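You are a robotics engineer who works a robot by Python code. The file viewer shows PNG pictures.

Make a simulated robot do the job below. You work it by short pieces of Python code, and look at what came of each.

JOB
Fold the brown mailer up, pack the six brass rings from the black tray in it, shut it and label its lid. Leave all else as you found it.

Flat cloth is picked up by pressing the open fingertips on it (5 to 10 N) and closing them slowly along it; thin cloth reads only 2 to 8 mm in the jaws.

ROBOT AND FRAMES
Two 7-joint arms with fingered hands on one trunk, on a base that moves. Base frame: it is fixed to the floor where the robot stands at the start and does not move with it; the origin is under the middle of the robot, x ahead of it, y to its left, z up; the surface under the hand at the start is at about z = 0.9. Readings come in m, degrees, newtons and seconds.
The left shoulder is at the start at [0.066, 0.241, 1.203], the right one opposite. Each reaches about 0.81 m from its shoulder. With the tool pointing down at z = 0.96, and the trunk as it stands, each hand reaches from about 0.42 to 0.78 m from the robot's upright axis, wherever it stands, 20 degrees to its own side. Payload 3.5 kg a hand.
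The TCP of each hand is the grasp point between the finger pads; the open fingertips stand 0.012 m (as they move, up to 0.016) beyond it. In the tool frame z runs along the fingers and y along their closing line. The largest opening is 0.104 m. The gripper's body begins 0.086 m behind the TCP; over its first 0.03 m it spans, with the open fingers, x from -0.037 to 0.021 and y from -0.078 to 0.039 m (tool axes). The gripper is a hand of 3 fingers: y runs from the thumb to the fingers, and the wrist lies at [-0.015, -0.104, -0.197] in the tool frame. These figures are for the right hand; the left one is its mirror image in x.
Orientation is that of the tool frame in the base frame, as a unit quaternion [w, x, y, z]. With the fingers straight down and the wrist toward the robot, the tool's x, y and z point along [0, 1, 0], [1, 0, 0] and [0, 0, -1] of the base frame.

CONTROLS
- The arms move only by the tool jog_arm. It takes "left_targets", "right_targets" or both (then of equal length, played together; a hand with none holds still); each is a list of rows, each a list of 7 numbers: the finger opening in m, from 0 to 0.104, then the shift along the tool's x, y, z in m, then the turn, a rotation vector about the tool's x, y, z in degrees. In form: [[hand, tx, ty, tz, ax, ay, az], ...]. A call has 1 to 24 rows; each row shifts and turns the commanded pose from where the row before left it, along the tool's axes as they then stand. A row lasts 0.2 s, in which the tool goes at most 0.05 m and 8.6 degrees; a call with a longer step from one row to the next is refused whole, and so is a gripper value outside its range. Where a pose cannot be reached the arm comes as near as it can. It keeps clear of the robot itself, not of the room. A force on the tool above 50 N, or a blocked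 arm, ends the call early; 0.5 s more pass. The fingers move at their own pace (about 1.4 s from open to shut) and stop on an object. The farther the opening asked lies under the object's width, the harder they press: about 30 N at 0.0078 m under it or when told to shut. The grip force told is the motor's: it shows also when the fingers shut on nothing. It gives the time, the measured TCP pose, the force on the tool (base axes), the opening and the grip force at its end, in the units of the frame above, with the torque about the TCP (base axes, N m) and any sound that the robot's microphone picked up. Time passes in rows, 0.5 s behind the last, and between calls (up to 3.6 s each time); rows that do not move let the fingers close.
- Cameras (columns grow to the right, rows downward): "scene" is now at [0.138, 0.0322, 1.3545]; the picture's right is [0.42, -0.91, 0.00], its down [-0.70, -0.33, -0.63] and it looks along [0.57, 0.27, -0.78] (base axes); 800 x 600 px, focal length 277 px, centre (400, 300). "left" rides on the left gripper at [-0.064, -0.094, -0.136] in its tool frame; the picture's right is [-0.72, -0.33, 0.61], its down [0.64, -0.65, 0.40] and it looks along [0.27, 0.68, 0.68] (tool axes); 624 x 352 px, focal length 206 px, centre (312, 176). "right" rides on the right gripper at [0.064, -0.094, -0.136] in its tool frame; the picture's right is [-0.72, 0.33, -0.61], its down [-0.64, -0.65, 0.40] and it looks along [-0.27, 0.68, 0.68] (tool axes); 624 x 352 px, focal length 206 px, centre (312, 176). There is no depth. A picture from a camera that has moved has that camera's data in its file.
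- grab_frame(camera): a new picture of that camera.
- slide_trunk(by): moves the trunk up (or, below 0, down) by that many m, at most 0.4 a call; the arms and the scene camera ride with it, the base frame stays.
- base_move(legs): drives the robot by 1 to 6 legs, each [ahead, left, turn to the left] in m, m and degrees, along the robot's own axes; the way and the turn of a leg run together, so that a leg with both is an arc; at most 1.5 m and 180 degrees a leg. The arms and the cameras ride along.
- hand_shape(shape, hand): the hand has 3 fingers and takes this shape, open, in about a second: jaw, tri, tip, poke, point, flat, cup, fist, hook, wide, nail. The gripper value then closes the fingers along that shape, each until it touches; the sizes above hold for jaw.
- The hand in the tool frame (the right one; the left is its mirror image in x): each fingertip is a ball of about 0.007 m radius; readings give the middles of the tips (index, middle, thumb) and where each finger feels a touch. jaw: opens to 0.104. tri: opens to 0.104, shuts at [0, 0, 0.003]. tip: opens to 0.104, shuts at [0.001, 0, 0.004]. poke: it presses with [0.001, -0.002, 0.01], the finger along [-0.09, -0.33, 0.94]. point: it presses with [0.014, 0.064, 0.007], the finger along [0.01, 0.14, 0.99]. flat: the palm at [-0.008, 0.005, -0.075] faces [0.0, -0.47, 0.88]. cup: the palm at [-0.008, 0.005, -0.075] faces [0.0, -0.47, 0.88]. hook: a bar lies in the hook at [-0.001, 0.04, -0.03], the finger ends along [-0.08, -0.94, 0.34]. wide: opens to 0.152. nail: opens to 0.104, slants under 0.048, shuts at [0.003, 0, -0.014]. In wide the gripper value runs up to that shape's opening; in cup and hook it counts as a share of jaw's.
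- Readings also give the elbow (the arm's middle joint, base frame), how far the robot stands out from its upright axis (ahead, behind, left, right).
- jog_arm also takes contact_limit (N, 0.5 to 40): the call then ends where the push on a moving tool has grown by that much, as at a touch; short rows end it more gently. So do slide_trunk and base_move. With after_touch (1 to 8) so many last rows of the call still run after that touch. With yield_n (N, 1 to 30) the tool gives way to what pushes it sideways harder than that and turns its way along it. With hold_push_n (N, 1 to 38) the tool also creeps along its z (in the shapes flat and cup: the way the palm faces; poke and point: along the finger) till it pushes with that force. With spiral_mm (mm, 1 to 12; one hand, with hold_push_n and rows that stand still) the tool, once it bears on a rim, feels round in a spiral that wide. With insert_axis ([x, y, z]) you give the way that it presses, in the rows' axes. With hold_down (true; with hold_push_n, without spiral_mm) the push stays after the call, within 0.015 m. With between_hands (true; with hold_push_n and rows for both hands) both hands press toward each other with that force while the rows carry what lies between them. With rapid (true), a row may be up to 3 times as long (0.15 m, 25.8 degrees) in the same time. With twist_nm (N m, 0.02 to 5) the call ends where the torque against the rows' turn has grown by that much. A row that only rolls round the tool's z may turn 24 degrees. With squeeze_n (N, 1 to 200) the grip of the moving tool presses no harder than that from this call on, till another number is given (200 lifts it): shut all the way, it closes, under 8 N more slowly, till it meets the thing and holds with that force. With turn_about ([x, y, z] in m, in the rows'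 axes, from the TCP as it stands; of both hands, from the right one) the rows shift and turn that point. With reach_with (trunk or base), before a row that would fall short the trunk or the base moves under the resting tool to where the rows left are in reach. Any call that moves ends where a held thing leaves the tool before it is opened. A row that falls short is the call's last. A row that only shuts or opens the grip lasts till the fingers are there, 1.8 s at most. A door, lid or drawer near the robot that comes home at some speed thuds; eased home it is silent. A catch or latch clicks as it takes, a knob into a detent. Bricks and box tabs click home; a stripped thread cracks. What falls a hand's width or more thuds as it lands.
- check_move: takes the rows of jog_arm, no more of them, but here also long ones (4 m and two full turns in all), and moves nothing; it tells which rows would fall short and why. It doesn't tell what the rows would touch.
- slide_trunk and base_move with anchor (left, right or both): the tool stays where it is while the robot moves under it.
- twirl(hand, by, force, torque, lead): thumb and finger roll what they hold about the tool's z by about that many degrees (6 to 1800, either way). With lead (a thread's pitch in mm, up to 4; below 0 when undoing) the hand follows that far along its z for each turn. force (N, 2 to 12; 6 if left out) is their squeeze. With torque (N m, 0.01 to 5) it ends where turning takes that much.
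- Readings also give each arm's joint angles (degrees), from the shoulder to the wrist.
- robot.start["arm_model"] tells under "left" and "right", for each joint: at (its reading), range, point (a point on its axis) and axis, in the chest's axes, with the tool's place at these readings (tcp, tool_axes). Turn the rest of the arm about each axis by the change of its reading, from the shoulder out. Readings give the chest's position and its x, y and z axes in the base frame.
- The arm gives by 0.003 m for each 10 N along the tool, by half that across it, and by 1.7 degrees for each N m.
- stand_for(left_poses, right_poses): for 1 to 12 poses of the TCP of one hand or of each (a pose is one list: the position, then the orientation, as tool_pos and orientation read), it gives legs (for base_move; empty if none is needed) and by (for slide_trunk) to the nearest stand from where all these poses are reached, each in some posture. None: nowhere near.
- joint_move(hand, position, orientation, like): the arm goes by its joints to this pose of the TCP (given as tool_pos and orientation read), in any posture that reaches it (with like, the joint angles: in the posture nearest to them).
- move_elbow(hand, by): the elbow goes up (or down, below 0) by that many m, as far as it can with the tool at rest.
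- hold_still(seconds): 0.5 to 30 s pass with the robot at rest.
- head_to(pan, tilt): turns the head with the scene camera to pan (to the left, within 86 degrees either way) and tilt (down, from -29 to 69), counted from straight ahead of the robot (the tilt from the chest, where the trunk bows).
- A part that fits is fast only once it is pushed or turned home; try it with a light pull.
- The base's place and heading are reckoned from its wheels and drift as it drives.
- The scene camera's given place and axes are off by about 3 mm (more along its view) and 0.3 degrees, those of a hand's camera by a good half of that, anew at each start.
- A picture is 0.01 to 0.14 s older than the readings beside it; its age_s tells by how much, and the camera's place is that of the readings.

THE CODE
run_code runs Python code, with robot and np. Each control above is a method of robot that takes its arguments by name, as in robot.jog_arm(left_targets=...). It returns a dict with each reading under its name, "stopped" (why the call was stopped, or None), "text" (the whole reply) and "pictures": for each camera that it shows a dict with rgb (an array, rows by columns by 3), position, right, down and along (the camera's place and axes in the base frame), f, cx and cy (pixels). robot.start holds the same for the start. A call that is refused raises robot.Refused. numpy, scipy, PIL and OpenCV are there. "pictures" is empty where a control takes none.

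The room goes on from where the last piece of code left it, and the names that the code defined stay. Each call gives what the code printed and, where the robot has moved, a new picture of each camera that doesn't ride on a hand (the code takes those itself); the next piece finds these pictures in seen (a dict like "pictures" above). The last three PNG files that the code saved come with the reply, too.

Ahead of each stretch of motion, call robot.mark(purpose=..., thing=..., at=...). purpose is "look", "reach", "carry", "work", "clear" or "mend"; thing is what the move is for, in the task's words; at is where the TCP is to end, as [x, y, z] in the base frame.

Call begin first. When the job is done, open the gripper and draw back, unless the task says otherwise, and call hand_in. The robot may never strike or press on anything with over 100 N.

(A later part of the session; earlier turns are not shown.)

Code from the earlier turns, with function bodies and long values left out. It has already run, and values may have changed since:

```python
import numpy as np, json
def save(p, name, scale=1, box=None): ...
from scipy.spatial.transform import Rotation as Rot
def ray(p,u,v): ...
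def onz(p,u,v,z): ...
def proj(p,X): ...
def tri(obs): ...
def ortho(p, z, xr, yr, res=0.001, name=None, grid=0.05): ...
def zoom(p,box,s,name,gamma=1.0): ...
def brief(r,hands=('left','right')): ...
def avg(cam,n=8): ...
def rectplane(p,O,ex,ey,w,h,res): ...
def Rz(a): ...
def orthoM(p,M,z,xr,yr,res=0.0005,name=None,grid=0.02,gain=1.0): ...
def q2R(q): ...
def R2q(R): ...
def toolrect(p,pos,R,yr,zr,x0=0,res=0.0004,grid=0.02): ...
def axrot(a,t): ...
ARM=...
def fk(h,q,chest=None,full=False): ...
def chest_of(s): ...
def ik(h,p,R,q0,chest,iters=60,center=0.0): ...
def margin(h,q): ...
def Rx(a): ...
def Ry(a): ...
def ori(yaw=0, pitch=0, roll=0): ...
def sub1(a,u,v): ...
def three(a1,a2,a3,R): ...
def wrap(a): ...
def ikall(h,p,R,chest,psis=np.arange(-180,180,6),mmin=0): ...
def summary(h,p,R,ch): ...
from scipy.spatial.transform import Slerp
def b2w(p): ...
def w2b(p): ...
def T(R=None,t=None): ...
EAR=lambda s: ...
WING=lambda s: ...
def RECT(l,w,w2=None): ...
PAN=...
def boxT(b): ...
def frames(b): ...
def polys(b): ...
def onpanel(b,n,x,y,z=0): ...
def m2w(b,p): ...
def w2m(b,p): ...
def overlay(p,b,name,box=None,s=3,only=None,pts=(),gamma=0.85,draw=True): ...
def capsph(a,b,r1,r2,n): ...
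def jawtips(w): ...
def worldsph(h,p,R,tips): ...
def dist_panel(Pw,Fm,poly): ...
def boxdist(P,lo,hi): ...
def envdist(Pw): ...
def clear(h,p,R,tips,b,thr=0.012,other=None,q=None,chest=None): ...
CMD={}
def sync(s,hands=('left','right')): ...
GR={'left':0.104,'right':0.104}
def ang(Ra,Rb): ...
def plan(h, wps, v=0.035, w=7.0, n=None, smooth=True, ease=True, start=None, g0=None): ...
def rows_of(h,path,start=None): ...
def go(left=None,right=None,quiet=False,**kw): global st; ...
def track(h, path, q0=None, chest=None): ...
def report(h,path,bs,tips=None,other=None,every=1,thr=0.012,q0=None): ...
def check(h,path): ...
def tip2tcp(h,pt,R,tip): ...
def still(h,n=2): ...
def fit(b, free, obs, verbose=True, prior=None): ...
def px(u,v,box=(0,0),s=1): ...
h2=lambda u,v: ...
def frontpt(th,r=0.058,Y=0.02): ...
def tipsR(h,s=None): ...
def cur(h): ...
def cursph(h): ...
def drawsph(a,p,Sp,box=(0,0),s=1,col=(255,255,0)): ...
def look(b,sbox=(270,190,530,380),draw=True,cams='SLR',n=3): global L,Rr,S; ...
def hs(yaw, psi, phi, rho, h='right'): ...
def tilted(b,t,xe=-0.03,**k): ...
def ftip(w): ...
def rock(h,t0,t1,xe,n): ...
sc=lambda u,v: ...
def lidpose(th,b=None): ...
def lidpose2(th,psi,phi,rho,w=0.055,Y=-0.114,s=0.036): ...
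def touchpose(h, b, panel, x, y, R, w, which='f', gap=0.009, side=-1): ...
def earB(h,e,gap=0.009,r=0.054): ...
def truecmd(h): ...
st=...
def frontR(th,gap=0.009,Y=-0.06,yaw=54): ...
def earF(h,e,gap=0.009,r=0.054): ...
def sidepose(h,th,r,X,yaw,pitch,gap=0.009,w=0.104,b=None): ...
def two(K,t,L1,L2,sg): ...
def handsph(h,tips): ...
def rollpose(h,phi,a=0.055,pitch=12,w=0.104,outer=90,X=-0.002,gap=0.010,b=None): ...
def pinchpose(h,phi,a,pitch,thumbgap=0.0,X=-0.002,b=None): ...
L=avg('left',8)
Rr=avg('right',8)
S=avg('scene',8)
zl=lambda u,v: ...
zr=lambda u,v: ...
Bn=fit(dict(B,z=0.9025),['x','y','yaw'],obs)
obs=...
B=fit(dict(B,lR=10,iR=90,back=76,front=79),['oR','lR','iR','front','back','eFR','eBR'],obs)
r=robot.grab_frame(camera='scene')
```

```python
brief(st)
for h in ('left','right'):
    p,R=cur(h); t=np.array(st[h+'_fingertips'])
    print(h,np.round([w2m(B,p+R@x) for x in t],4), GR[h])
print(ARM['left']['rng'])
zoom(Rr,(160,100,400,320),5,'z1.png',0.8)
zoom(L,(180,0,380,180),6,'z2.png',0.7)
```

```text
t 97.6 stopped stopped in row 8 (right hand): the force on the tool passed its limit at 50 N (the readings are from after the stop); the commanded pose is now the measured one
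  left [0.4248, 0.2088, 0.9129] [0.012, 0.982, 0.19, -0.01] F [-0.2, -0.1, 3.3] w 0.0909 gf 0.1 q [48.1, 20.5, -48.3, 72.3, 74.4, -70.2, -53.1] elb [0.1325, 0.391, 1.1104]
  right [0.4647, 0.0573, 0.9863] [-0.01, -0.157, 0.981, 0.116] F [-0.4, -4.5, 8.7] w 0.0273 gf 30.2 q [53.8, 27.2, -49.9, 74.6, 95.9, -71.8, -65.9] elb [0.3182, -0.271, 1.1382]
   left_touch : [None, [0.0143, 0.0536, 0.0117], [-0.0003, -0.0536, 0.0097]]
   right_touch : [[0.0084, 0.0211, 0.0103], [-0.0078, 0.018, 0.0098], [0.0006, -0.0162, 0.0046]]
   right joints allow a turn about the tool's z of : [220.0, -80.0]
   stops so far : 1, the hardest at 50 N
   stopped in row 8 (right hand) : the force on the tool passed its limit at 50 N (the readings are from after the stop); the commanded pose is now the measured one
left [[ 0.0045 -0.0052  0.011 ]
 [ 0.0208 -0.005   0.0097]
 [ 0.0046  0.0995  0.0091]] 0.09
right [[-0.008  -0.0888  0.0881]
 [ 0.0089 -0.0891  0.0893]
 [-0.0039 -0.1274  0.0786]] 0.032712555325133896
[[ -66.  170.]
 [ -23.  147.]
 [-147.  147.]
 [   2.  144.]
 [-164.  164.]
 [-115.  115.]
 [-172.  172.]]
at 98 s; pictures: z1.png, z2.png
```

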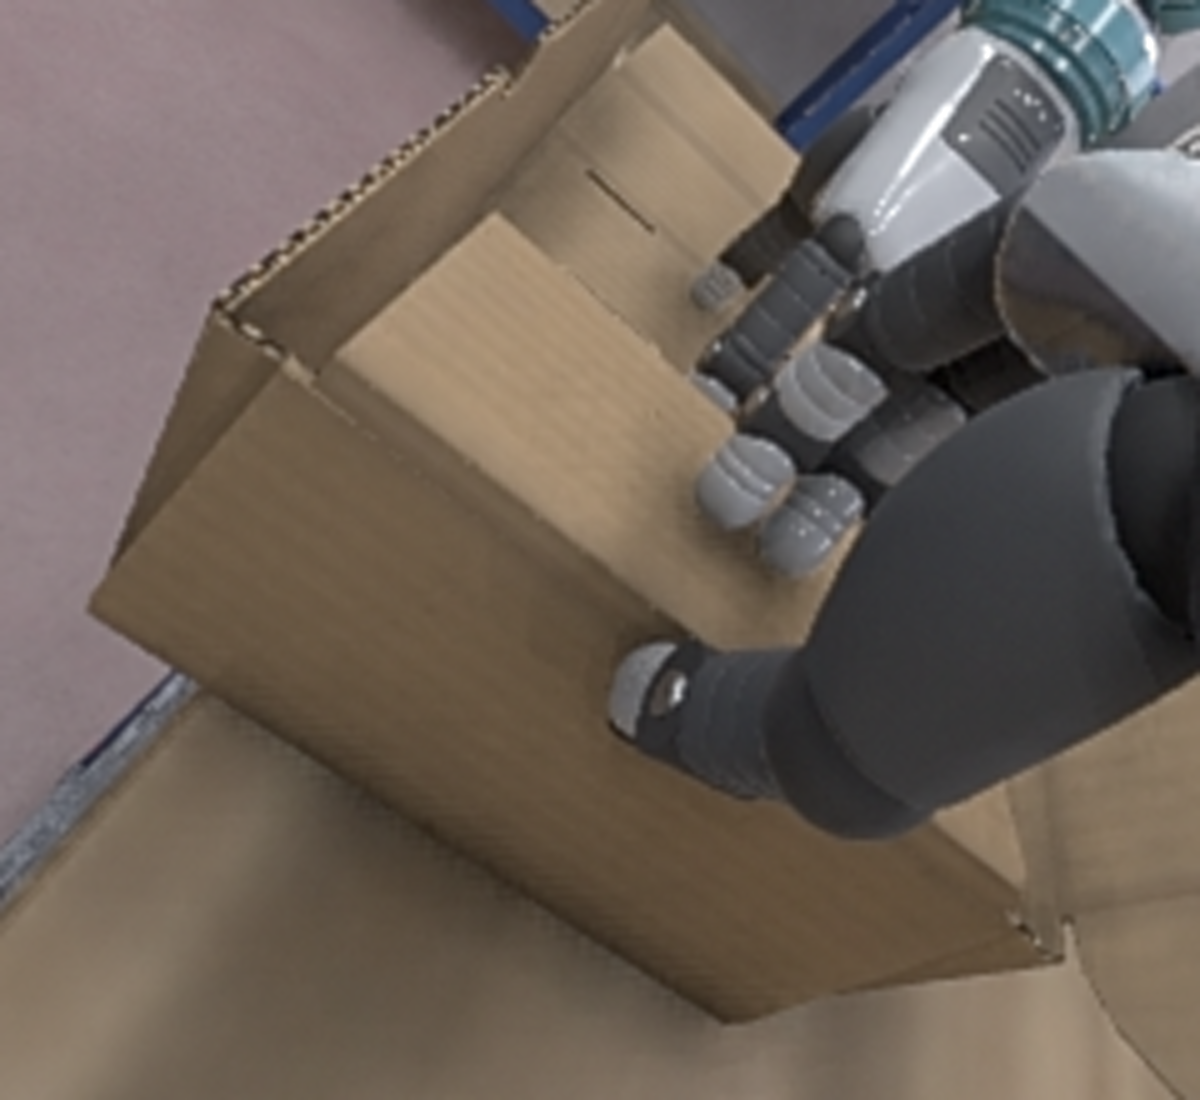

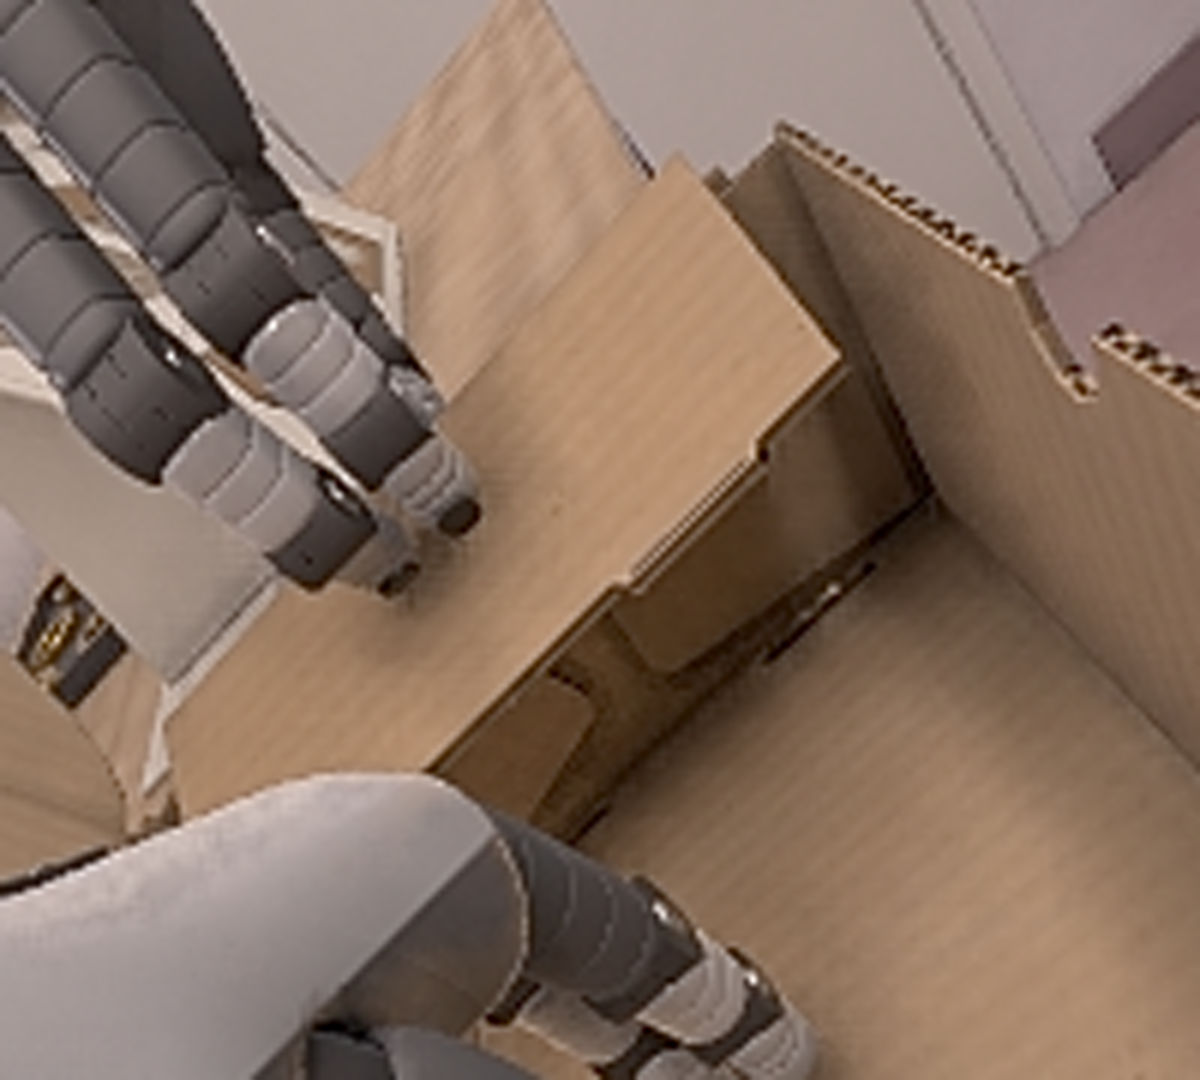

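```python
print(truecmd('left'))
B['front']=80; B['back']=74
h='left'; oth=cursph('right')
p0,R0=CMD[h]
(pe,Re,we),_=earF(h,0,gap=0.020,r=0.056)
print(np.round(w2m(B,p0),3),np.round(w2m(B,pe),3))
wps=[(m2w(B,[0.004,0.056,0.06]),R0,0.092),(m2w(B,[-0.03,0.10,0.105]),ori(B['yaw']-74,8),0.096),(m2w(B,[-0.10,0.18,0.108]),ori(B['yaw']-58,14),0.104),(pe+[0,0,0.025],Re,0.104),(pe,Re,we)]
P1=plan(h,wps,v=0.04,w=7)
print(len(P1)); report(h,P1,B,other=oth)
es=[0,15,35,55,75,95,115,131]; K=[earF(h,e,r=0.056) for e in es]
q=report(h,[k[0] for k in K],[dict(k[1],front=86) for k in K],other=oth)
es=[0,20,40,60,80,100,118,131]; K2=[earB(h,e,r=0.056) for e in es]
report(h,[k[0] for k in K2],[dict(k[1],eFL=87) for k in K2],other=oth,q0=q[-1])
for k in (K[-1],K2[0],K2[-1]): print(np.round(w2m(B,k[0][0]),3),summary(h,k[0][0],k[0][1],chest_of(st)))
```

```text
[ 6.83091695e-05  1.22842741e-03 -1.57191876e-03]
[0.008 0.048 0.011] [-0.149  0.219  0.026]
10
0 ([49, 21, -46, 75, 74, -73, -51], 41) []
1 ([49, 25, -44, 83, 75, -75, -46], 39) []
2 ([44, 31, -39, 95, 74, -74, -37], 41) []
3 ([37, 38, -36, 105, 74, -69, -31], 38) []
4 ([28, 45, -29, 115, 73, -64, -26], 29) []
5 ([15, 53, -21, 123, 73, -57, -22], 20) []
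6 ([0, 59, -11, 129, 72, -50, -19], 14) []
7 ([-17, 60, -1, 131, 72, -42, -24], 13) ['fing-eFL:10']
8 ([-23, 58, -2, 128, 70, -35, -28], 16) ['fing-eFL:7']
9 ([-22, 57, -5, 125, 71, -33, -31], 18) ['fing-eFL:7']
0 ([-18, 28, 11, 124, 67, -64, -46], 20) ['fing-eFL:3']
1 ([-11, 30, 9, 120, 68, -68, -45], 23) ['fing-eFL:3']
2 ([-2, 33, 4, 116, 68, -72, -44], 28) ['fing-eFL:3']
3 ([6, 32, 0, 111, 68, -76, -46], 33) ['fing-eFL:2']
4 ([12, 32, -5, 106, 70, -78, -49], 37) ['fing-eFL:1']
5 ([17, 32, -9, 101, 72, -79, -52], 35) ['fing-eFL:-0']
6 ([21, 31, -13, 98, 74, -81, -56], 34) ['fing-eFL:-2']
7 ([24, 30, -16, 96, 75, -82, -58], 33) ['fing-eFL:-3']
0 ([13, -1, 19, 90, 52, -60, 18], 22) ['fing-eBL:0']
1 ([11, -2, 19, 96, 47, -62, 22], 21) ['fing-eBL:0']
2 ([8, -3, 17, 102, 42, -63, 26], 20) ['fing-eBL:0']
3 ([6, -1, 12, 107, 36, -63, 34], 21) ['thumb-eFL:4', 'fing-eBL:0']
4 ([4, -2, 9, 110, 33, -62, 38], 21) ['thumb-eFL:-9', 'fing-eBL:0']
5 ([3, -2, 5, 111, 29, -60, 43], 20) ['thumb-eFL:-3', 'fing-eBL:0']
6 ([4, -2, 2, 111, 25, -59, 48], 20) ['thumb-eFL:4', 'fing-eBL:0']
7 ([4, -3, 0, 109, 23, -57, 50], 20) ['thumb-eFL:8', 'fing-eBL:0']
[-0.044  0.151  0.046]  | q6+ psi -6..126 best 78 m48 [ 49  53 -63  96 -78  50 123] | q6- psi -6..120 best 60 m48 [ 34  45 -39  96  89 -63 -55]
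[0.058 0.165 0.047]  | q6+ psi -18..132 best 102 m51 [ 58  55 -96  90 113  14  40] | q6- psi -30..132 best 42 m54 [ 13  31 -17  90  68 -29  42]
[0.018 0.083 0.062]  | q6+ psi -24..30 best 6 m7 [   5    5   -6  109 -157   54 -122] | q6- psi -24..126 best 18 m35 [  7  14 -14 109  22 -51  70]
at 98 s; pictures: scene
```

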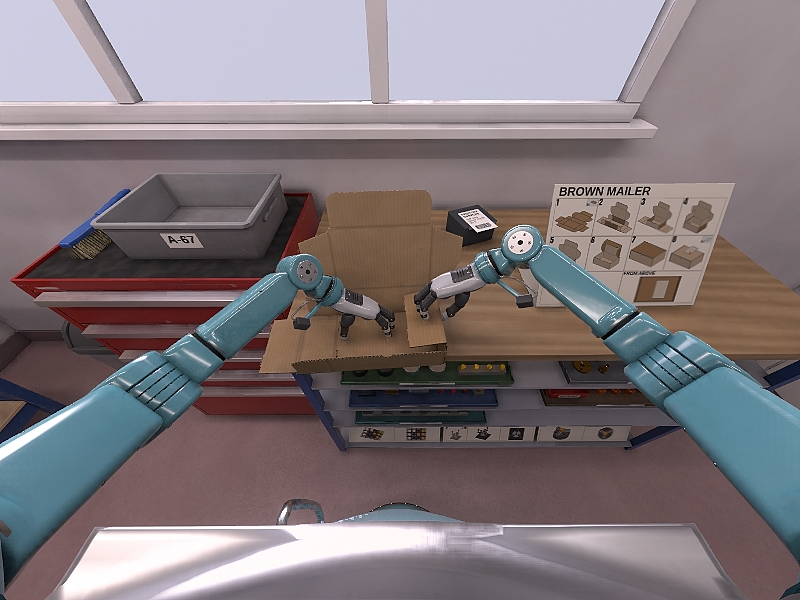

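```python
def Lpose(fx,fy,fh,psi,phi,rho,w,b=None,h='left'):
    # mean of the two fingertips at box (fx,fy,fh)
    b=b or B; R=hs(b['yaw'],psi,phi,rho,h); t=jawtips(w)[:2].mean(0)*[-1 if h=='left' else 1,1,1]
    return (m2w(b,[fx,fy,fh])-R@t,R,w)
def earangle(h,x,b,nm,lo=-20):
    # the angle to which this hand pose pushes the ear (first angle from above at which it is free)
    S,N=worldsph(h,x[0],x[1],jawtips(x[2])); best=None
    for e in np.arange(165,lo,-1.):
        F=frames(dict(b,**{nm:e})); d=dist_panel(S[:,:3],F[nm],PAN[nm][2])-S[:,3]
        if d.min()<0:
            i=d.argmin(); loc=(S[i,:3]-F[nm][:3,3])@F[nm][:3,:3]; return e,str(N[i]),np.round(loc,3).tolist()
    return None
h='left'
KB=[Lpose(0.108,0.216,0.046,74,24,8,0.104),Lpose(0.108,0.178,0.044,74,24,8,0.104),Lpose(0.082,0.176,0.044,75,24,8,0.104),Lpose(0.058,0.166,0.044,77,25,8,0.104),
    Lpose(0.044,0.148,0.044,80,26,8,0.084),Lpose(0.038,0.125,0.044,83,26,8,0.068),Lpose(0.038,0.100,0.044,85,26,8,0.064),Lpose(0.040,0.086,0.044,86,26,8,0.066)]
bb=dict(B,front=81,back=75,eFL=52)
report(h,KB,bb,other=oth,q0=[13,-1,19,90,52,-60,18])
for x in KB:
    t=jawtips(x[2])[2]; print(np.round(w2m(B,x[0]+x[1]@t),3),earangle(h,x,bb,'eFL'),earangle(h,x,bb,'eBL'))
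```

```text
0 ([12, 2, 22, 92, 54, -62, 20], 25) ['fing-chest:13']
1 ([11, -2, 18, 94, 49, -59, 22], 21) ['thumb-eFL:11', 'fing-eBL:4']
2 ([7, -3, 19, 99, 50, -61, 21], 20) ['thumb-eFL:-10', 'fing-eBL:-2']
3 ([3, -2, 17, 104, 51, -62, 22], 21) ['thumb-eFL:-7']
4 ([3, -2, 16, 104, 51, -63, 21], 21) ['thumb-eFL:-9']
5 ([5, -1, 13, 102, 51, -64, 21], 21) ['thumb-eFL:-10']
6 ([6, -1, 10, 101, 50, -62, 21], 21) ['thumb-eFL:-3', 'palm-eFL:11']
7 ([6, -2, 8, 101, 50, -62, 22], 21) ['thumb-eFL:3', 'palm-eFL:1']
[-0.003  0.177  0.064] None None
[-0.003  0.139  0.062] None (np.float64(-4.0), 'fing', [0.078, -0.045, -0.009])
[-0.03   0.139  0.062] (np.float64(78.0), 'thumb', [0.06, 0.052, -0.008]) (np.float64(17.0), 'fing', [0.076, -0.058, -0.01])
[-0.055  0.133  0.062] (np.float64(80.0), 'thumb', [0.034, 0.056, -0.008]) (np.float64(43.0), 'fing', [0.053, -0.044, -0.008])
[-0.051  0.125  0.059] (np.float64(93.0), 'thumb', [0.035, 0.053, -0.008]) (np.float64(69.0), 'fing', [0.05, -0.04, -0.009])
[-0.043  0.11   0.057] (np.float64(112.0), 'thumb', [0.044, 0.049, -0.008]) (np.float64(96.0), 'fing', [0.049, -0.038, -0.008])
[-0.039  0.088  0.057] (np.float64(131.0), 'thumb', [0.055, 0.048, -0.008]) (np.float64(122.0), 'fing', [0.054, -0.038, -0.008])
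[-0.039  0.075  0.057] (np.float64(141.0), 'thumb', [0.043, 0.062, -0.011]) (np.float64(135.0), 'fing', [0.06, -0.039, -0.009])
at 98 s; pictures: none, as the robot has not moved
```

```python
KB=[Lpose(0.103,0.212,0.046,84,24,2,0.104),Lpose(0.104,0.178,0.044,86,24,2,0.104),Lpose(0.082,0.176,0.044,88,24,2,0.104),Lpose(0.060,0.166,0.044,89,25,2,0.104),
    Lpose(0.046,0.148,0.044,90,26,2,0.082),Lpose(0.039,0.125,0.044,90,26,2,0.066),Lpose(0.039,0.102,0.044,90,26,2,0.062),Lpose(0.040,0.088,0.044,90,26,2,0.063)]
bb=dict(B,front=81,back=75,eFL=66)
report(h,KB,bb,other=oth,q0=[13,-1,19,90,52,-60,18])
for x in KB:
    t=jawtips(x[2])[2]; print(np.round(w2m(B,x[0]+x[1]@t),3),earangle(h,x,bb,'eFL'),earangle(h,x,bb,'eBL'))
es=[0,15,35,55,75,95,110]; K=[earF(h,e,r=0.056) for e in es]
xe=K[-1][0]; print(np.round(w2m(B,xe[0]),3), np.round(w2m(B,KB[0][0]),3), ang(xe[1],KB[0][1]))
sl=Slerp([0,1],Rot.from_matrix([xe[1],KB[0][1]]))
def fpose(f,R,w,h='left',b=None): return (m2w(b or B,f)-R@(jawtips(w)[:2].mean(0)*[-1 if h=='left' else 1,1,1]),R,w)
TR=[fpose([-0.034,0.155,0.052],sl(0.10).as_matrix(),0.104),fpose([-0.005,0.205,0.056],sl(0.45).as_matrix(),0.104),fpose([0.065,0.222,0.05],sl(0.85).as_matrix(),0.104),KB[0],KB[1]]
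P2=plan(h,TR,v=0.04,w=8,start=xe[:2],g0=0.104); print(len(P2))
report(h,P2,bb,other=oth,q0=[21,31,-13,98,74,-81,-56]);
```

```text
0 ([16, 7, 23, 81, 67, -69, 2], 30) ['fing-chest:11', 'fing-eBL:11']
1 ([17, 4, 22, 82, 65, -69, 2], 27) ['thumb-eFL:11', 'fing-eBL:2']
2 ([14, 3, 23, 85, 65, -72, 1], 26) ['fing-eBL:-4']
3 ([11, 2, 23, 91, 64, -74, 2], 24) []
4 ([10, 1, 20, 93, 62, -73, 3], 24) ['thumb-eFL:3']
5 ([10, -2, 19, 94, 59, -72, 4], 21) ['thumb-eFL:-10']
6 ([10, -2, 15, 94, 58, -68, 6], 20) ['thumb-eFL:-12']
7 ([9, -3, 13, 95, 57, -66, 7], 20) ['thumb-eFL:-13']
[-0.015  0.198  0.052] None None
[-0.014  0.168  0.05 ] None (np.float64(-2.0), 'fing', [0.07, -0.062, -0.009])
[-0.037  0.17   0.05 ] (np.float64(50.0), 'thumb', [0.07, 0.042, -0.008]) (np.float64(18.0), 'fing', [0.054, -0.05, -0.008])
[-0.059  0.162  0.05 ] (np.float64(41.0), 'thumb', [0.05, 0.045, -0.008]) (np.float64(43.0), 'fing', [0.053, -0.044, -0.008])
[-0.051  0.146  0.05 ] (np.float64(62.0), 'thumb', [0.043, 0.043, -0.008]) (np.float64(69.0), 'fing', [0.05, -0.04, -0.008])
[-0.042  0.124  0.049] (np.float64(94.0), 'thumb', [0.043, 0.041, -0.008]) (np.float64(96.0), 'fing', [0.05, -0.038, -0.008])
[-0.038  0.101  0.049] (np.float64(120.0), 'thumb', [0.05, 0.041, -0.008]) (np.float64(121.0), 'fing', [0.054, -0.038, -0.009])
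[-0.038  0.087  0.049] (np.float64(132.0), 'thumb', [0.056, 0.041, -0.008]) (np.float64(133.0), 'fing', [0.059, -0.039, -0.009])
[-0.045  0.169  0.047] [0.044 0.208 0.052] 99.29831400486452
15
0 ([17, 32, -8, 98, 76, -81, -55], 34) ['fing-eFL:-5']
1 ([14, 33, -3, 96, 80, -81, -54], 34) ['fing-eFL:6']
2 ([13, 33, -1, 94, 83, -80, -51], 35) []
3 ([12, 33, 1, 92, 86, -78, -48], 36) []
4 ([11, 33, 3, 90, 88, -77, -44], 38) []
5 ([9, 33, 5, 89, 90, -75, -40], 40) []
6 ([8, 32, 6, 88, 91, -72, -35], 42) []
7 ([7, 32, 6, 87, 92, -70, -30], 45) []
8 ([8, 29, 8, 86, 91, -68, -25], 46) []
9 ([8, 27, 9, 85, 90, -67, -19], 48) []
10 ([9, 25, 10, 84, 88, -64, -13], 47) []
11 ([10, 23, 10, 83, 85, -62, -6], 45) ['fing-chest:25']
12 ([12, 20, 9, 82, 82, -59, 1], 43) ['fing-chest:14', 'fing-eBL:11']
13 ([14, 18, 8, 81, 78, -57, 6], 40) ['fing-chest:17', 'palm-chest:24', 'fing-eBL:5']
14 ([14, 17, 6, 82, 78, -55, 7], 39) ['thumb-eFL:11', 'fing-eBL:2']
at 98 s; pictures: none, as the robot has not moved
```

```python
h='left'; truecmd(h)
p0,R0=CMD[h]
(pe,Re,we),_=earF(h,0,gap=0.018,r=0.056)
wps=[(m2w(B,[0.004,0.056,0.06]),R0,0.092),(m2w(B,[-0.03,0.10,0.105]),ori(B['yaw']-74,8),0.096),(m2w(B,[-0.10,0.18,0.108]),ori(B['yaw']-58,14),0.104),(pe+[0,0,0.025]+Rz(B['yaw'])@[-0.002,0.002,0],Re,0.104),(pe,Re,we)]
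P1=plan(h,wps,v=0.038,w=7)
robot.mark(purpose='reach',thing='left front ear of the mailer',at=list(map(float,pe)))
r=go(left=P1)
if not r['stopped']:
    Pw=plan(h,[k[0] for k in K],v=0.014,w=5)
    print(len(Pw))
    robot.mark(purpose='work',thing='left front ear of the mailer',at=list(map(float,Pw[-1][0])))
    r=go(left=Pw); brief(r,('right',))
look(dict(B,eFL=110),(270,200,530,400),cams='SL')
```

```text
t 99.6 stopped stopped in row 8 (right hand): the held thing left the tool; the commanded pose is now the measured one
  left [0.3184, 0.2799, 1.0077] [0.094, 0.922, 0.372, 0.041] F [-0.3, -0.1, -0.2] w 0.1038 gf 0.0 q [23.6, 52.1, -28.9, 120.0, 73.5, -57.5, -22.0] elb [-0.0288, 0.4975, 1.1269]
   right_touch : [None, [-0.0065, 0.0225, 0.0115], None]
   left joints allow a turn about the tool's z of : [180.0, -100.0]
   stops so far : 1, the hardest at 50 N
   stopped in row 8 (right hand) : the held thing left the tool; the commanded pose is now the measured one
   err mm left [0. 0. 0.] 0.0
at 100 s; pictures: scene, o0.png, o1.png
```

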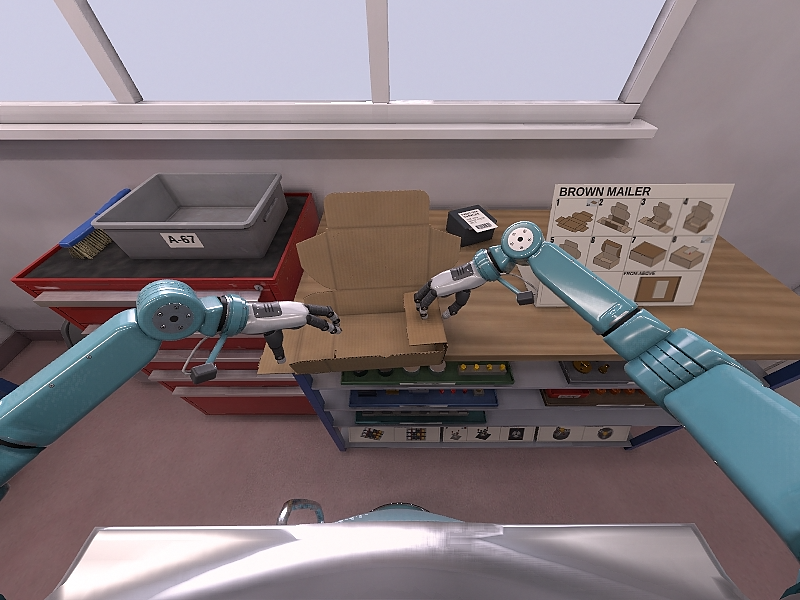

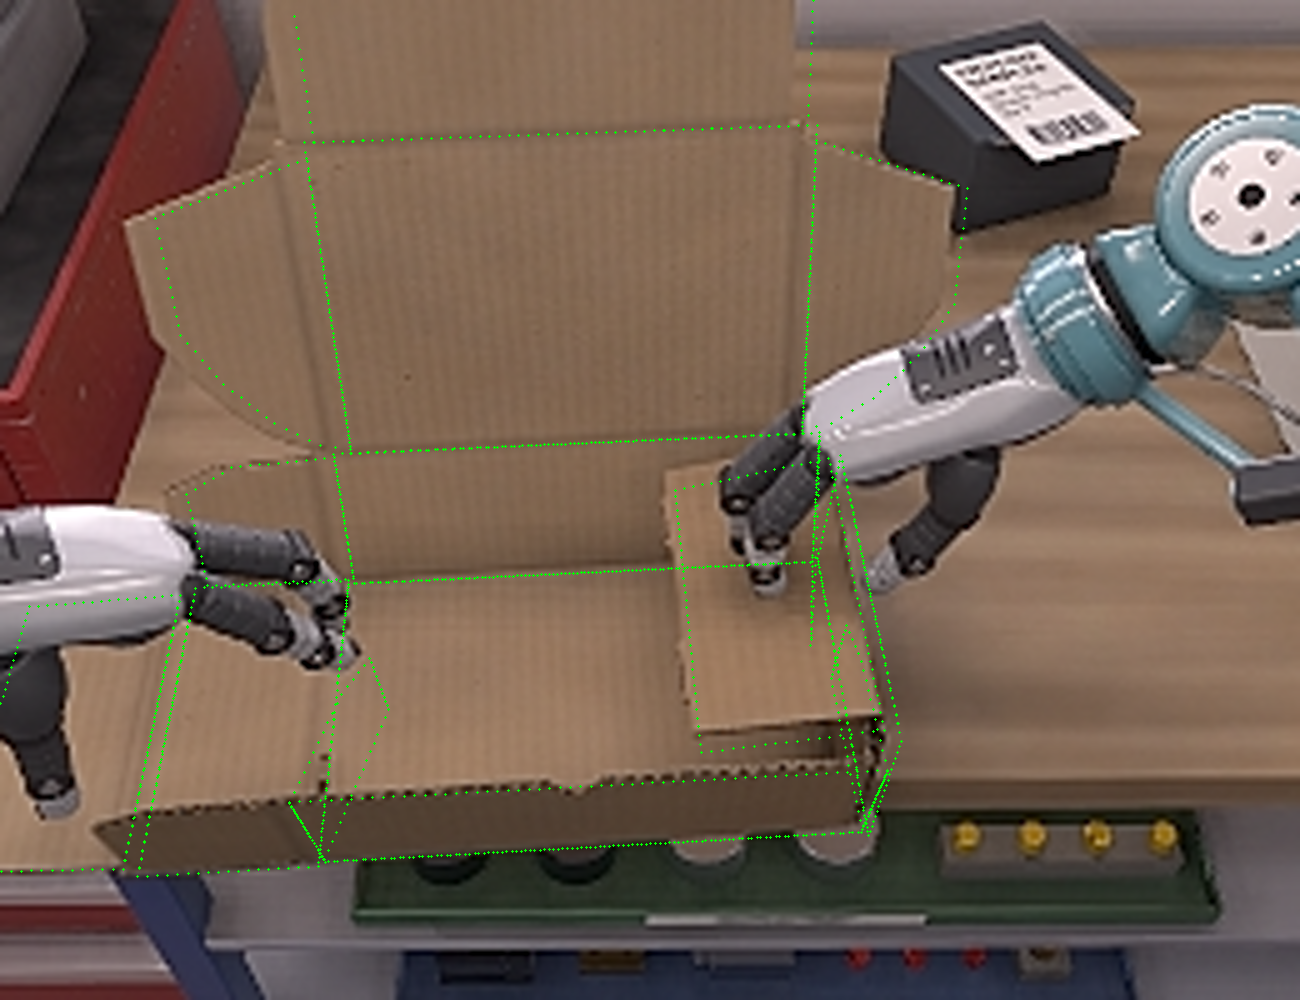

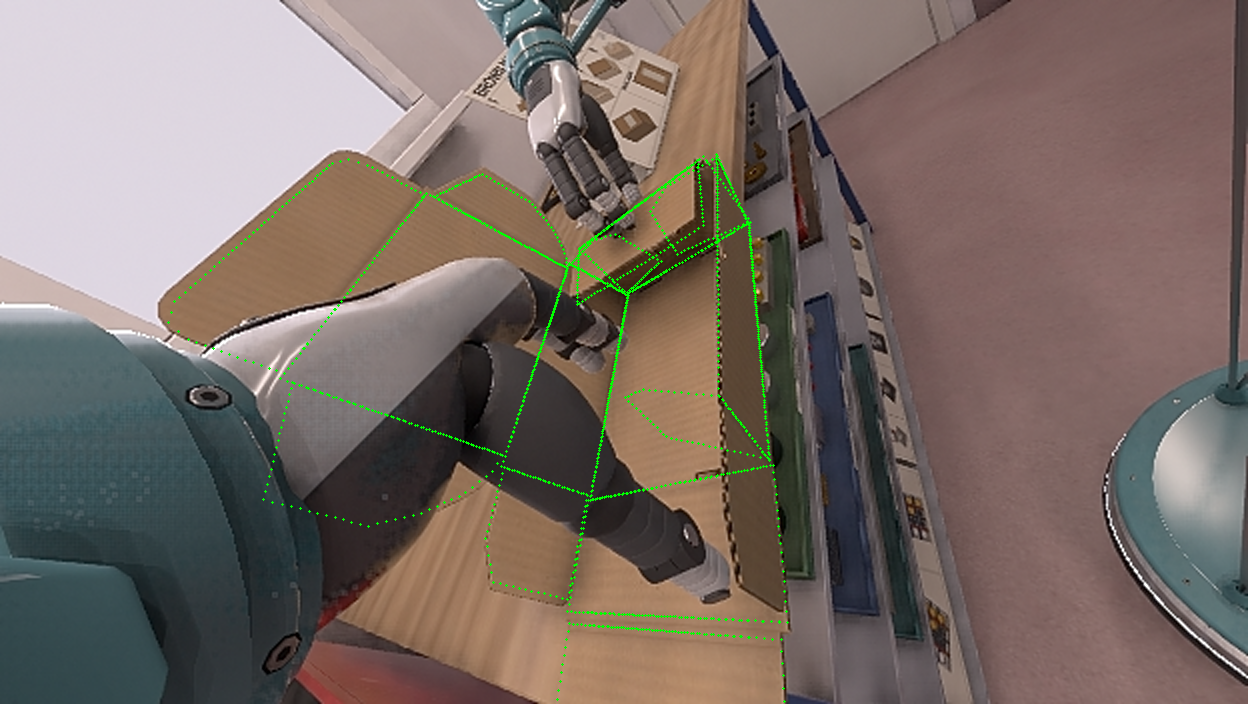

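```python
brief(st); print(st['text'][:1500])
for h in ('left','right'):
    p,R=cur(h); t=np.array(st[h+'_fingertips'])
    print(h,np.round([w2m(B,p+R@x) for x in t],4), GR[h])
overlay(Rr,B,'o2.png',s=2); zoom(Rr,(160,100,400,320),5,'z1.png',0.8)
```

```text
t 99.6 stopped stopped in row 8 (right hand): the held thing left the tool; the commanded pose is now the measured one
  left [0.3184, 0.2799, 1.0077] [0.094, 0.922, 0.372, 0.041] F [-0.3, -0.1, -0.2] w 0.1038 gf 0.0 q [23.6, 52.1, -28.9, 120.0, 73.5, -57.5, -22.0] elb [-0.0288, 0.4975, 1.1269]
  right [0.4678, 0.0572, 0.9903] [-0.011, -0.16, 0.981, 0.11] F [0.9, 0.1, 1.3] w 0.0328 gf 0.1 q [54.5, 27.1, -50.0, 74.9, 95.4, -72.5, -65.1] elb [0.3184, -0.2689, 1.1453]
   right_touch : [None, [-0.0065, 0.0225, 0.0115], None]
   left joints allow a turn about the tool's z of : [180.0, -100.0]
   stops so far : 1, the hardest at 50 N
   stopped in row 8 (right hand) : the held thing left the tool; the commanded pose is now the measured one
time_s: 99.6
left_tool_pos: [0.3184, 0.2799, 1.0077]
left_orientation: [0.094, 0.922, 0.372, 0.041]
left_wrist_force: [-0.3, -0.1, -0.2]
left_torque: [0.0, 0.01, -0.01]
left_gripper_width: 0.1038
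left_finger_force: 0.0
left_shape: jaw
left_fingertips: [[-0.0063, 0.0579, 0.003], [0.011, 0.059, 0.0049], [-0.0001, -0.0591, 0.0021]]
left_joint angles: [23.6, 52.1, -28.9, 120.0, 73.5, -57.5, -22.0]
left_elbow: [-0.0288, 0.4975, 1.1269]
right_tool_pos: [0.4678, 0.0572, 0.9903]
right_orientation: [-0.011, -0.16, 0.981, 0.11]
right_wrist_force: [0.9, 0.1, 1.3]
right_torque: [0.03, 0.05, 0.01]
right_gripper_width: 0.0328
right_finger_force: 0.1
right_shape: jaw
right_fingertips: [[0.0063, 0.0262, 0.0052], [-0.0113, 0.0231, 0.0044], [-0.0002, -0.0241, 0.0033]]
right_touch: [-, [-0.0065, 0.0225, 0.0115], -]
right_joint angles: [54.5, 27.1, -50.0, 74.9, 95.4, -72.5, -65.1]
right_elbow: [0.3184, -0.2689, 1.1453]
left joints allow a turn about the tool's z of: [180.0, -100.0]
trunk travel left (down, up): [-0.4, 0.354]
robot x, y, heading: [-0.0343, 0.0112, 15.2]
stands out: [0.566, 0.24, 0.547, 0.437]
chest position: [-0.0103, 0.013, 1.3053]
chest axes: [[0.964, 0.2584, -0.0627], [-0.2589, 0.9659, 0.0007], [0.0608, 0.0155, 0.998]]
head pan, tilt: [-0.1, 48.1]
stops so far: 1, the hardest at 50 N
stopped in row 8 (right hand): the held thing left the tool; the commanded pose is now the measured one
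left [[-0.0523  0.0939  0.1165]
 [-0.036   0.1     0.115 ]
 [-0.096   0.2001  0.0936]] 0.104
right [[-0.0062 -0.0835  0.0909]
 [ 0.0114 -0.0867  0.0912]
 [ 0.0004 -0.133   0.0818]] 0.032712555325133896
at 100 s; pictures: o2.png, z1.png
```

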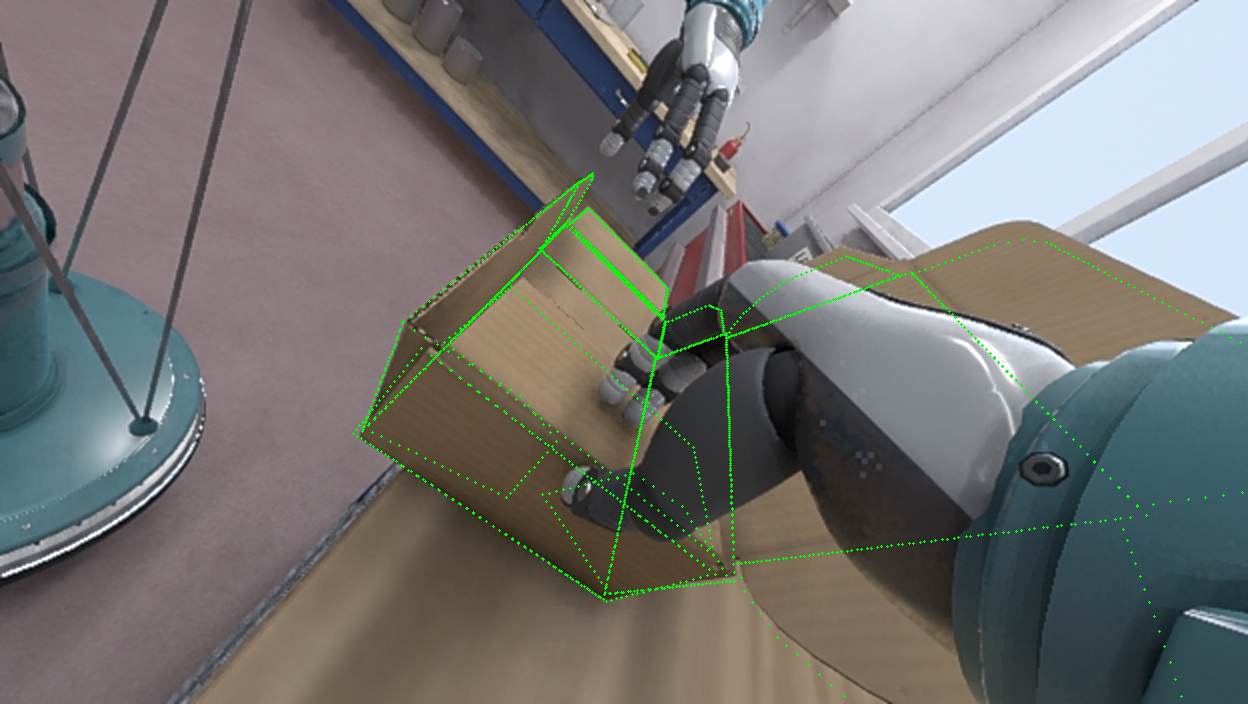

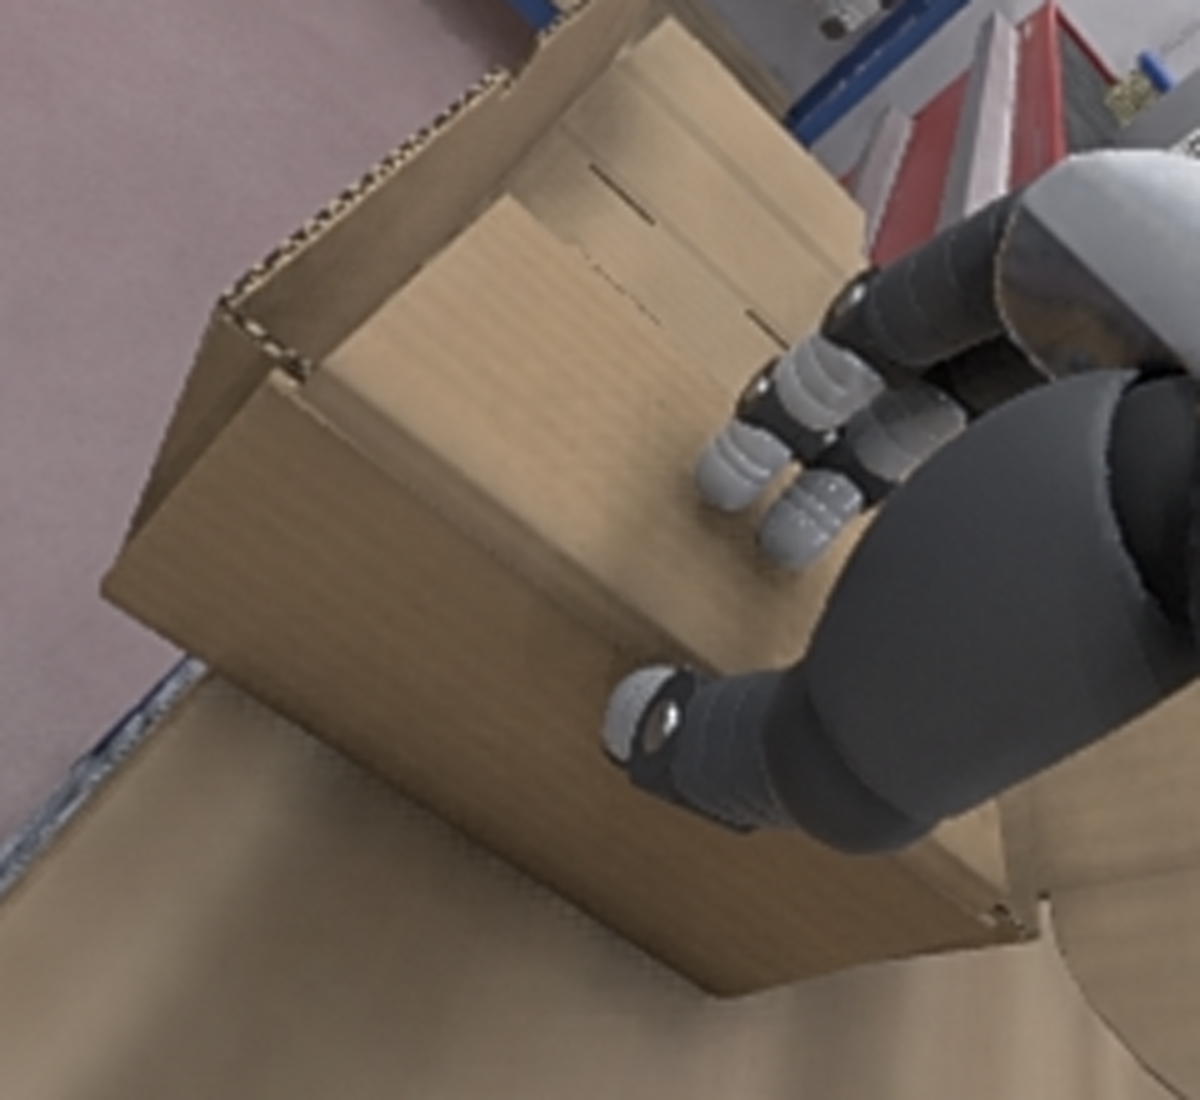

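```python
s5=lambda u,v,o=(270,200):px(u,v,o,5)
obs=[(S,'wL',(0.069,-0.122),s5(124,223)),(S,'wR',(0.069,0.122),s5(955,187)),(S,'eBL',(0.074,-0.058),s5(165,492)),(S,'eFL',(0.074,0.058),s5(92,828)),
(S,'front',(0,0.1185),s5(865,832)),(S,'front',(0.076,0),s5(575,783)),
(L,'eBL',(0.074,-0.003),h2(566,604)),(L,'eBL',(0.074,-0.058),h2(490,590)),(L,'eFL',(0.074,0.003),h2(783,609)),(L,'eFL',(0.074,0.058),h2(738,588)),(L,'front',(0,0.1185),h2(748,224)),(L,'wR',(0.069,0.122),h2(484,170)),
(Rr,'oR',(0,-0.08),px(103,592,(160,100),5)),(Rr,'oR',(0,0.08),px(722,997,(160,100),5))]
B2=fit(B,['x','y','yaw','front','back'],obs)
print(w2m(B,[B2['x'],B2['y'],0.9]))
```

```text
{'x': 0.4327, 'y': 0.1653, 'yaw': 18.8, 'front': 80.3, 'back': 76.4} res [[3.3, 0.6], [1.3, 1.2], [2.5, 1.2], [2.6, 0.0], [-2.2, -0.6], [1.7, 0.1], [0.5, 1.0], [1.4, -0.6], [-0.8, 1.1], [0.0, -1.9], [-0.2, 1.9], [-1.1, 0.7], [0.3, -2.9], [0.4, -1.6]]
[0.00096662 0.00348428 0.        ]
at 100 s; pictures: none, as the robot has not moved
```

```python
B.update(x=0.4325,y=0.166,yaw=18.7,front=80.3,back=76)
truecmd('right'); p,R=CMD['right']
robot.mark(purpose='work',thing='hold the mailer down at its right side',at=list(map(float,p-[0,0,0.003])))
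try:
    r=go(right=still('right',3),hold_push_n=12,hold_down=True,insert_axis=list(map(float,R.T@[0,0,-1])))
except robot.Refused as e:
    print('refused',e); r=go(right=still('right',3),hold_push_n=12,hold_down=True)
```

```text
t 100.8 stopped None
  right [0.4665, 0.0573, 0.985] [-0.009, -0.16, 0.981, 0.113] F [-1.1, 2.6, 7.8] w 0.0332 gf 0.2 q [54.0, 27.0, -49.9, 74.3, 95.5, -72.1, -66.0] elb [0.3179, -0.2697, 1.1419]
   left_mean force : [0.4, -0.3, -0.12]
   right_mean force : [-0.47, 0.88, 5.95]
   right_still pressing with : 12
   right_touch : [None, [-0.007, 0.0234, 0.0121], None]
   right joints allow a turn about the tool's z of : [220.0, -70.0]
   stops so far : 1, the hardest at 50 N
   err mm right [0. 0. 0.] 0.0
at 101 s; pictures: scene
```

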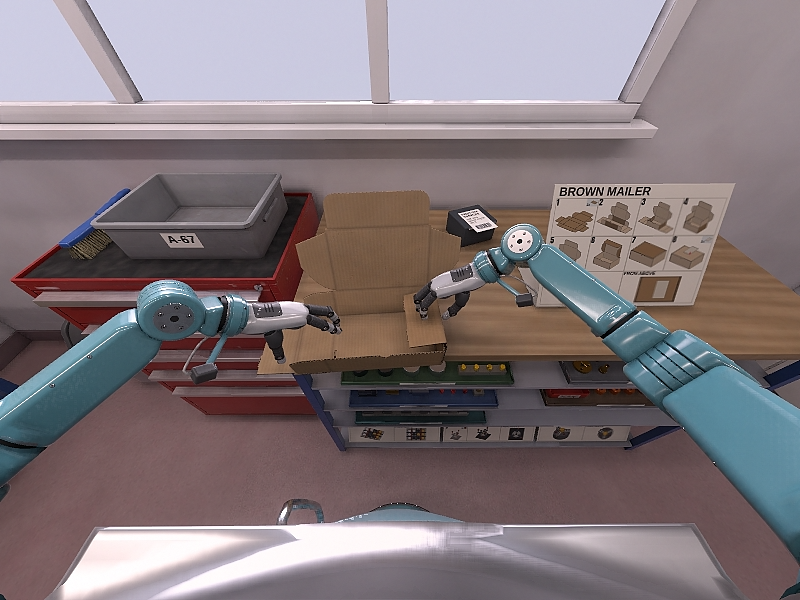

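```python
h='left'; sync(st,('left',)); GR['left']=0.104
(pe,Re,we),_=earF(h,0,gap=0.018,r=0.058)
wps=[(m2w(B,[-0.122,0.192,0.100]),ori(B['yaw']-56,15),0.104),(pe+[0,0,0.030]+Rz(B['yaw'])@[-0.004,0.003,0],Re,0.104),(pe,Re,we)]
P1=plan(h,wps,v=0.034,w=7); report(h,P1,B,other=cursph('right'))
es=[0,15,35,55,75,95,110]; K=[earF(h,e,r=0.058) for e in es]
```

```text
0 ([17, 55, -25, 124, 73, -54, -20], 20) []
1 ([6, 64, -19, 129, 72, -45, -17], 15) []
2 ([-9, 70, -11, 132, 71, -35, -15], 12) []
3 ([-24, 73, -4, 131, 71, -25, -18], 12) ['fing-eFL:12']
4 ([-23, 70, -10, 128, 69, -22, -21], 16) ['fing-eFL:9']
5 ([-19, 67, -14, 125, 70, -23, -24], 19) ['fing-eFL:6']
at 101 s; pictures: none, as the robot has not moved
```

```python
robot.mark(purpose='reach',thing='left front ear of the mailer',at=list(map(float,pe)))
r=go(left=P1)
if not r['stopped']:
    Pw=plan(h,[k[0] for k in K],v=0.014,w=5)
    print(len(Pw))
    robot.mark(purpose='work',thing='left front ear of the mailer',at=list(map(float,Pw[-1][0])))
    r=go(left=Pw); brief(r,('right',))
look(dict(B,eFL=110),(270,200,530,400),cams='SL')
```

```text
t 102.6 stopped None
  left [0.2218, 0.3258, 0.9243] [0.123, 0.87, 0.471, 0.069] F [0.5, 0.1, 0.2] w 0.0985 gf 0.0 q [-18.4, 68.1, -15.7, 124.8, 68.2, -21.4, -22.7] elb [-0.1474, 0.5149, 1.1851]
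   right_still pressing with : 12
   right_touch : [None, [-0.008, 0.0217, 0.0107], None]
   left joints allow a turn about the tool's z of : [250.0, -80.0]
   stops so far : 1, the hardest at 50 N
   err mm left [-0.9 -2.  -2. ] 0.4
11
t 105.3 stopped None
  left [0.3368, 0.313, 0.9473] [0.083, 0.958, 0.272, 0.026] F [-2.7, 0.2, 0.0] w 0.0982 gf 0.1 q [29.1, 47.1, -34.4, 98.7, 87.3, -61.5, -51.8] elb [0.0008, 0.4811, 1.1219]
   left_touch : [None, [0.0167, 0.0695, -0.0113], None]
   right_still pressing with : 12
   right_touch : [[0.0086, 0.025, 0.011], [-0.0067, 0.0227, 0.0119], [-0.0024, -0.0186, 0.0051]]
   left joints allow a turn about the tool's z of : [150.0, -140.0]
   stops so far : 1, the hardest at 50 N
   err mm left [-1.5  1.4  0.7] 0.3
t 105.3 stopped None
  right [0.4659, 0.0573, 0.9717] [-0.01, -0.157, 0.981, 0.113] F [1.5, 1.0, 6.5] w 0.0344 gf 0.0 q [52.9, 26.3, -50.0, 72.6, 95.1, -71.2, -67.8] elb [0.3155, -0.2678, 1.1377]
   left_touch : [None, [0.0167, 0.0695, -0.0113], None]
   right_still pressing with : 12
   right_touch : [[0.0086, 0.025, 0.011], [-0.0067, 0.0227, 0.0119], [-0.0024, -0.0186, 0.0051]]
   left joints allow a turn about the tool's z of : [150.0, -140.0]
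   stops so far : 1, the hardest at 50 N
at 105 s; pictures: scene, o0.png, o1.png
```

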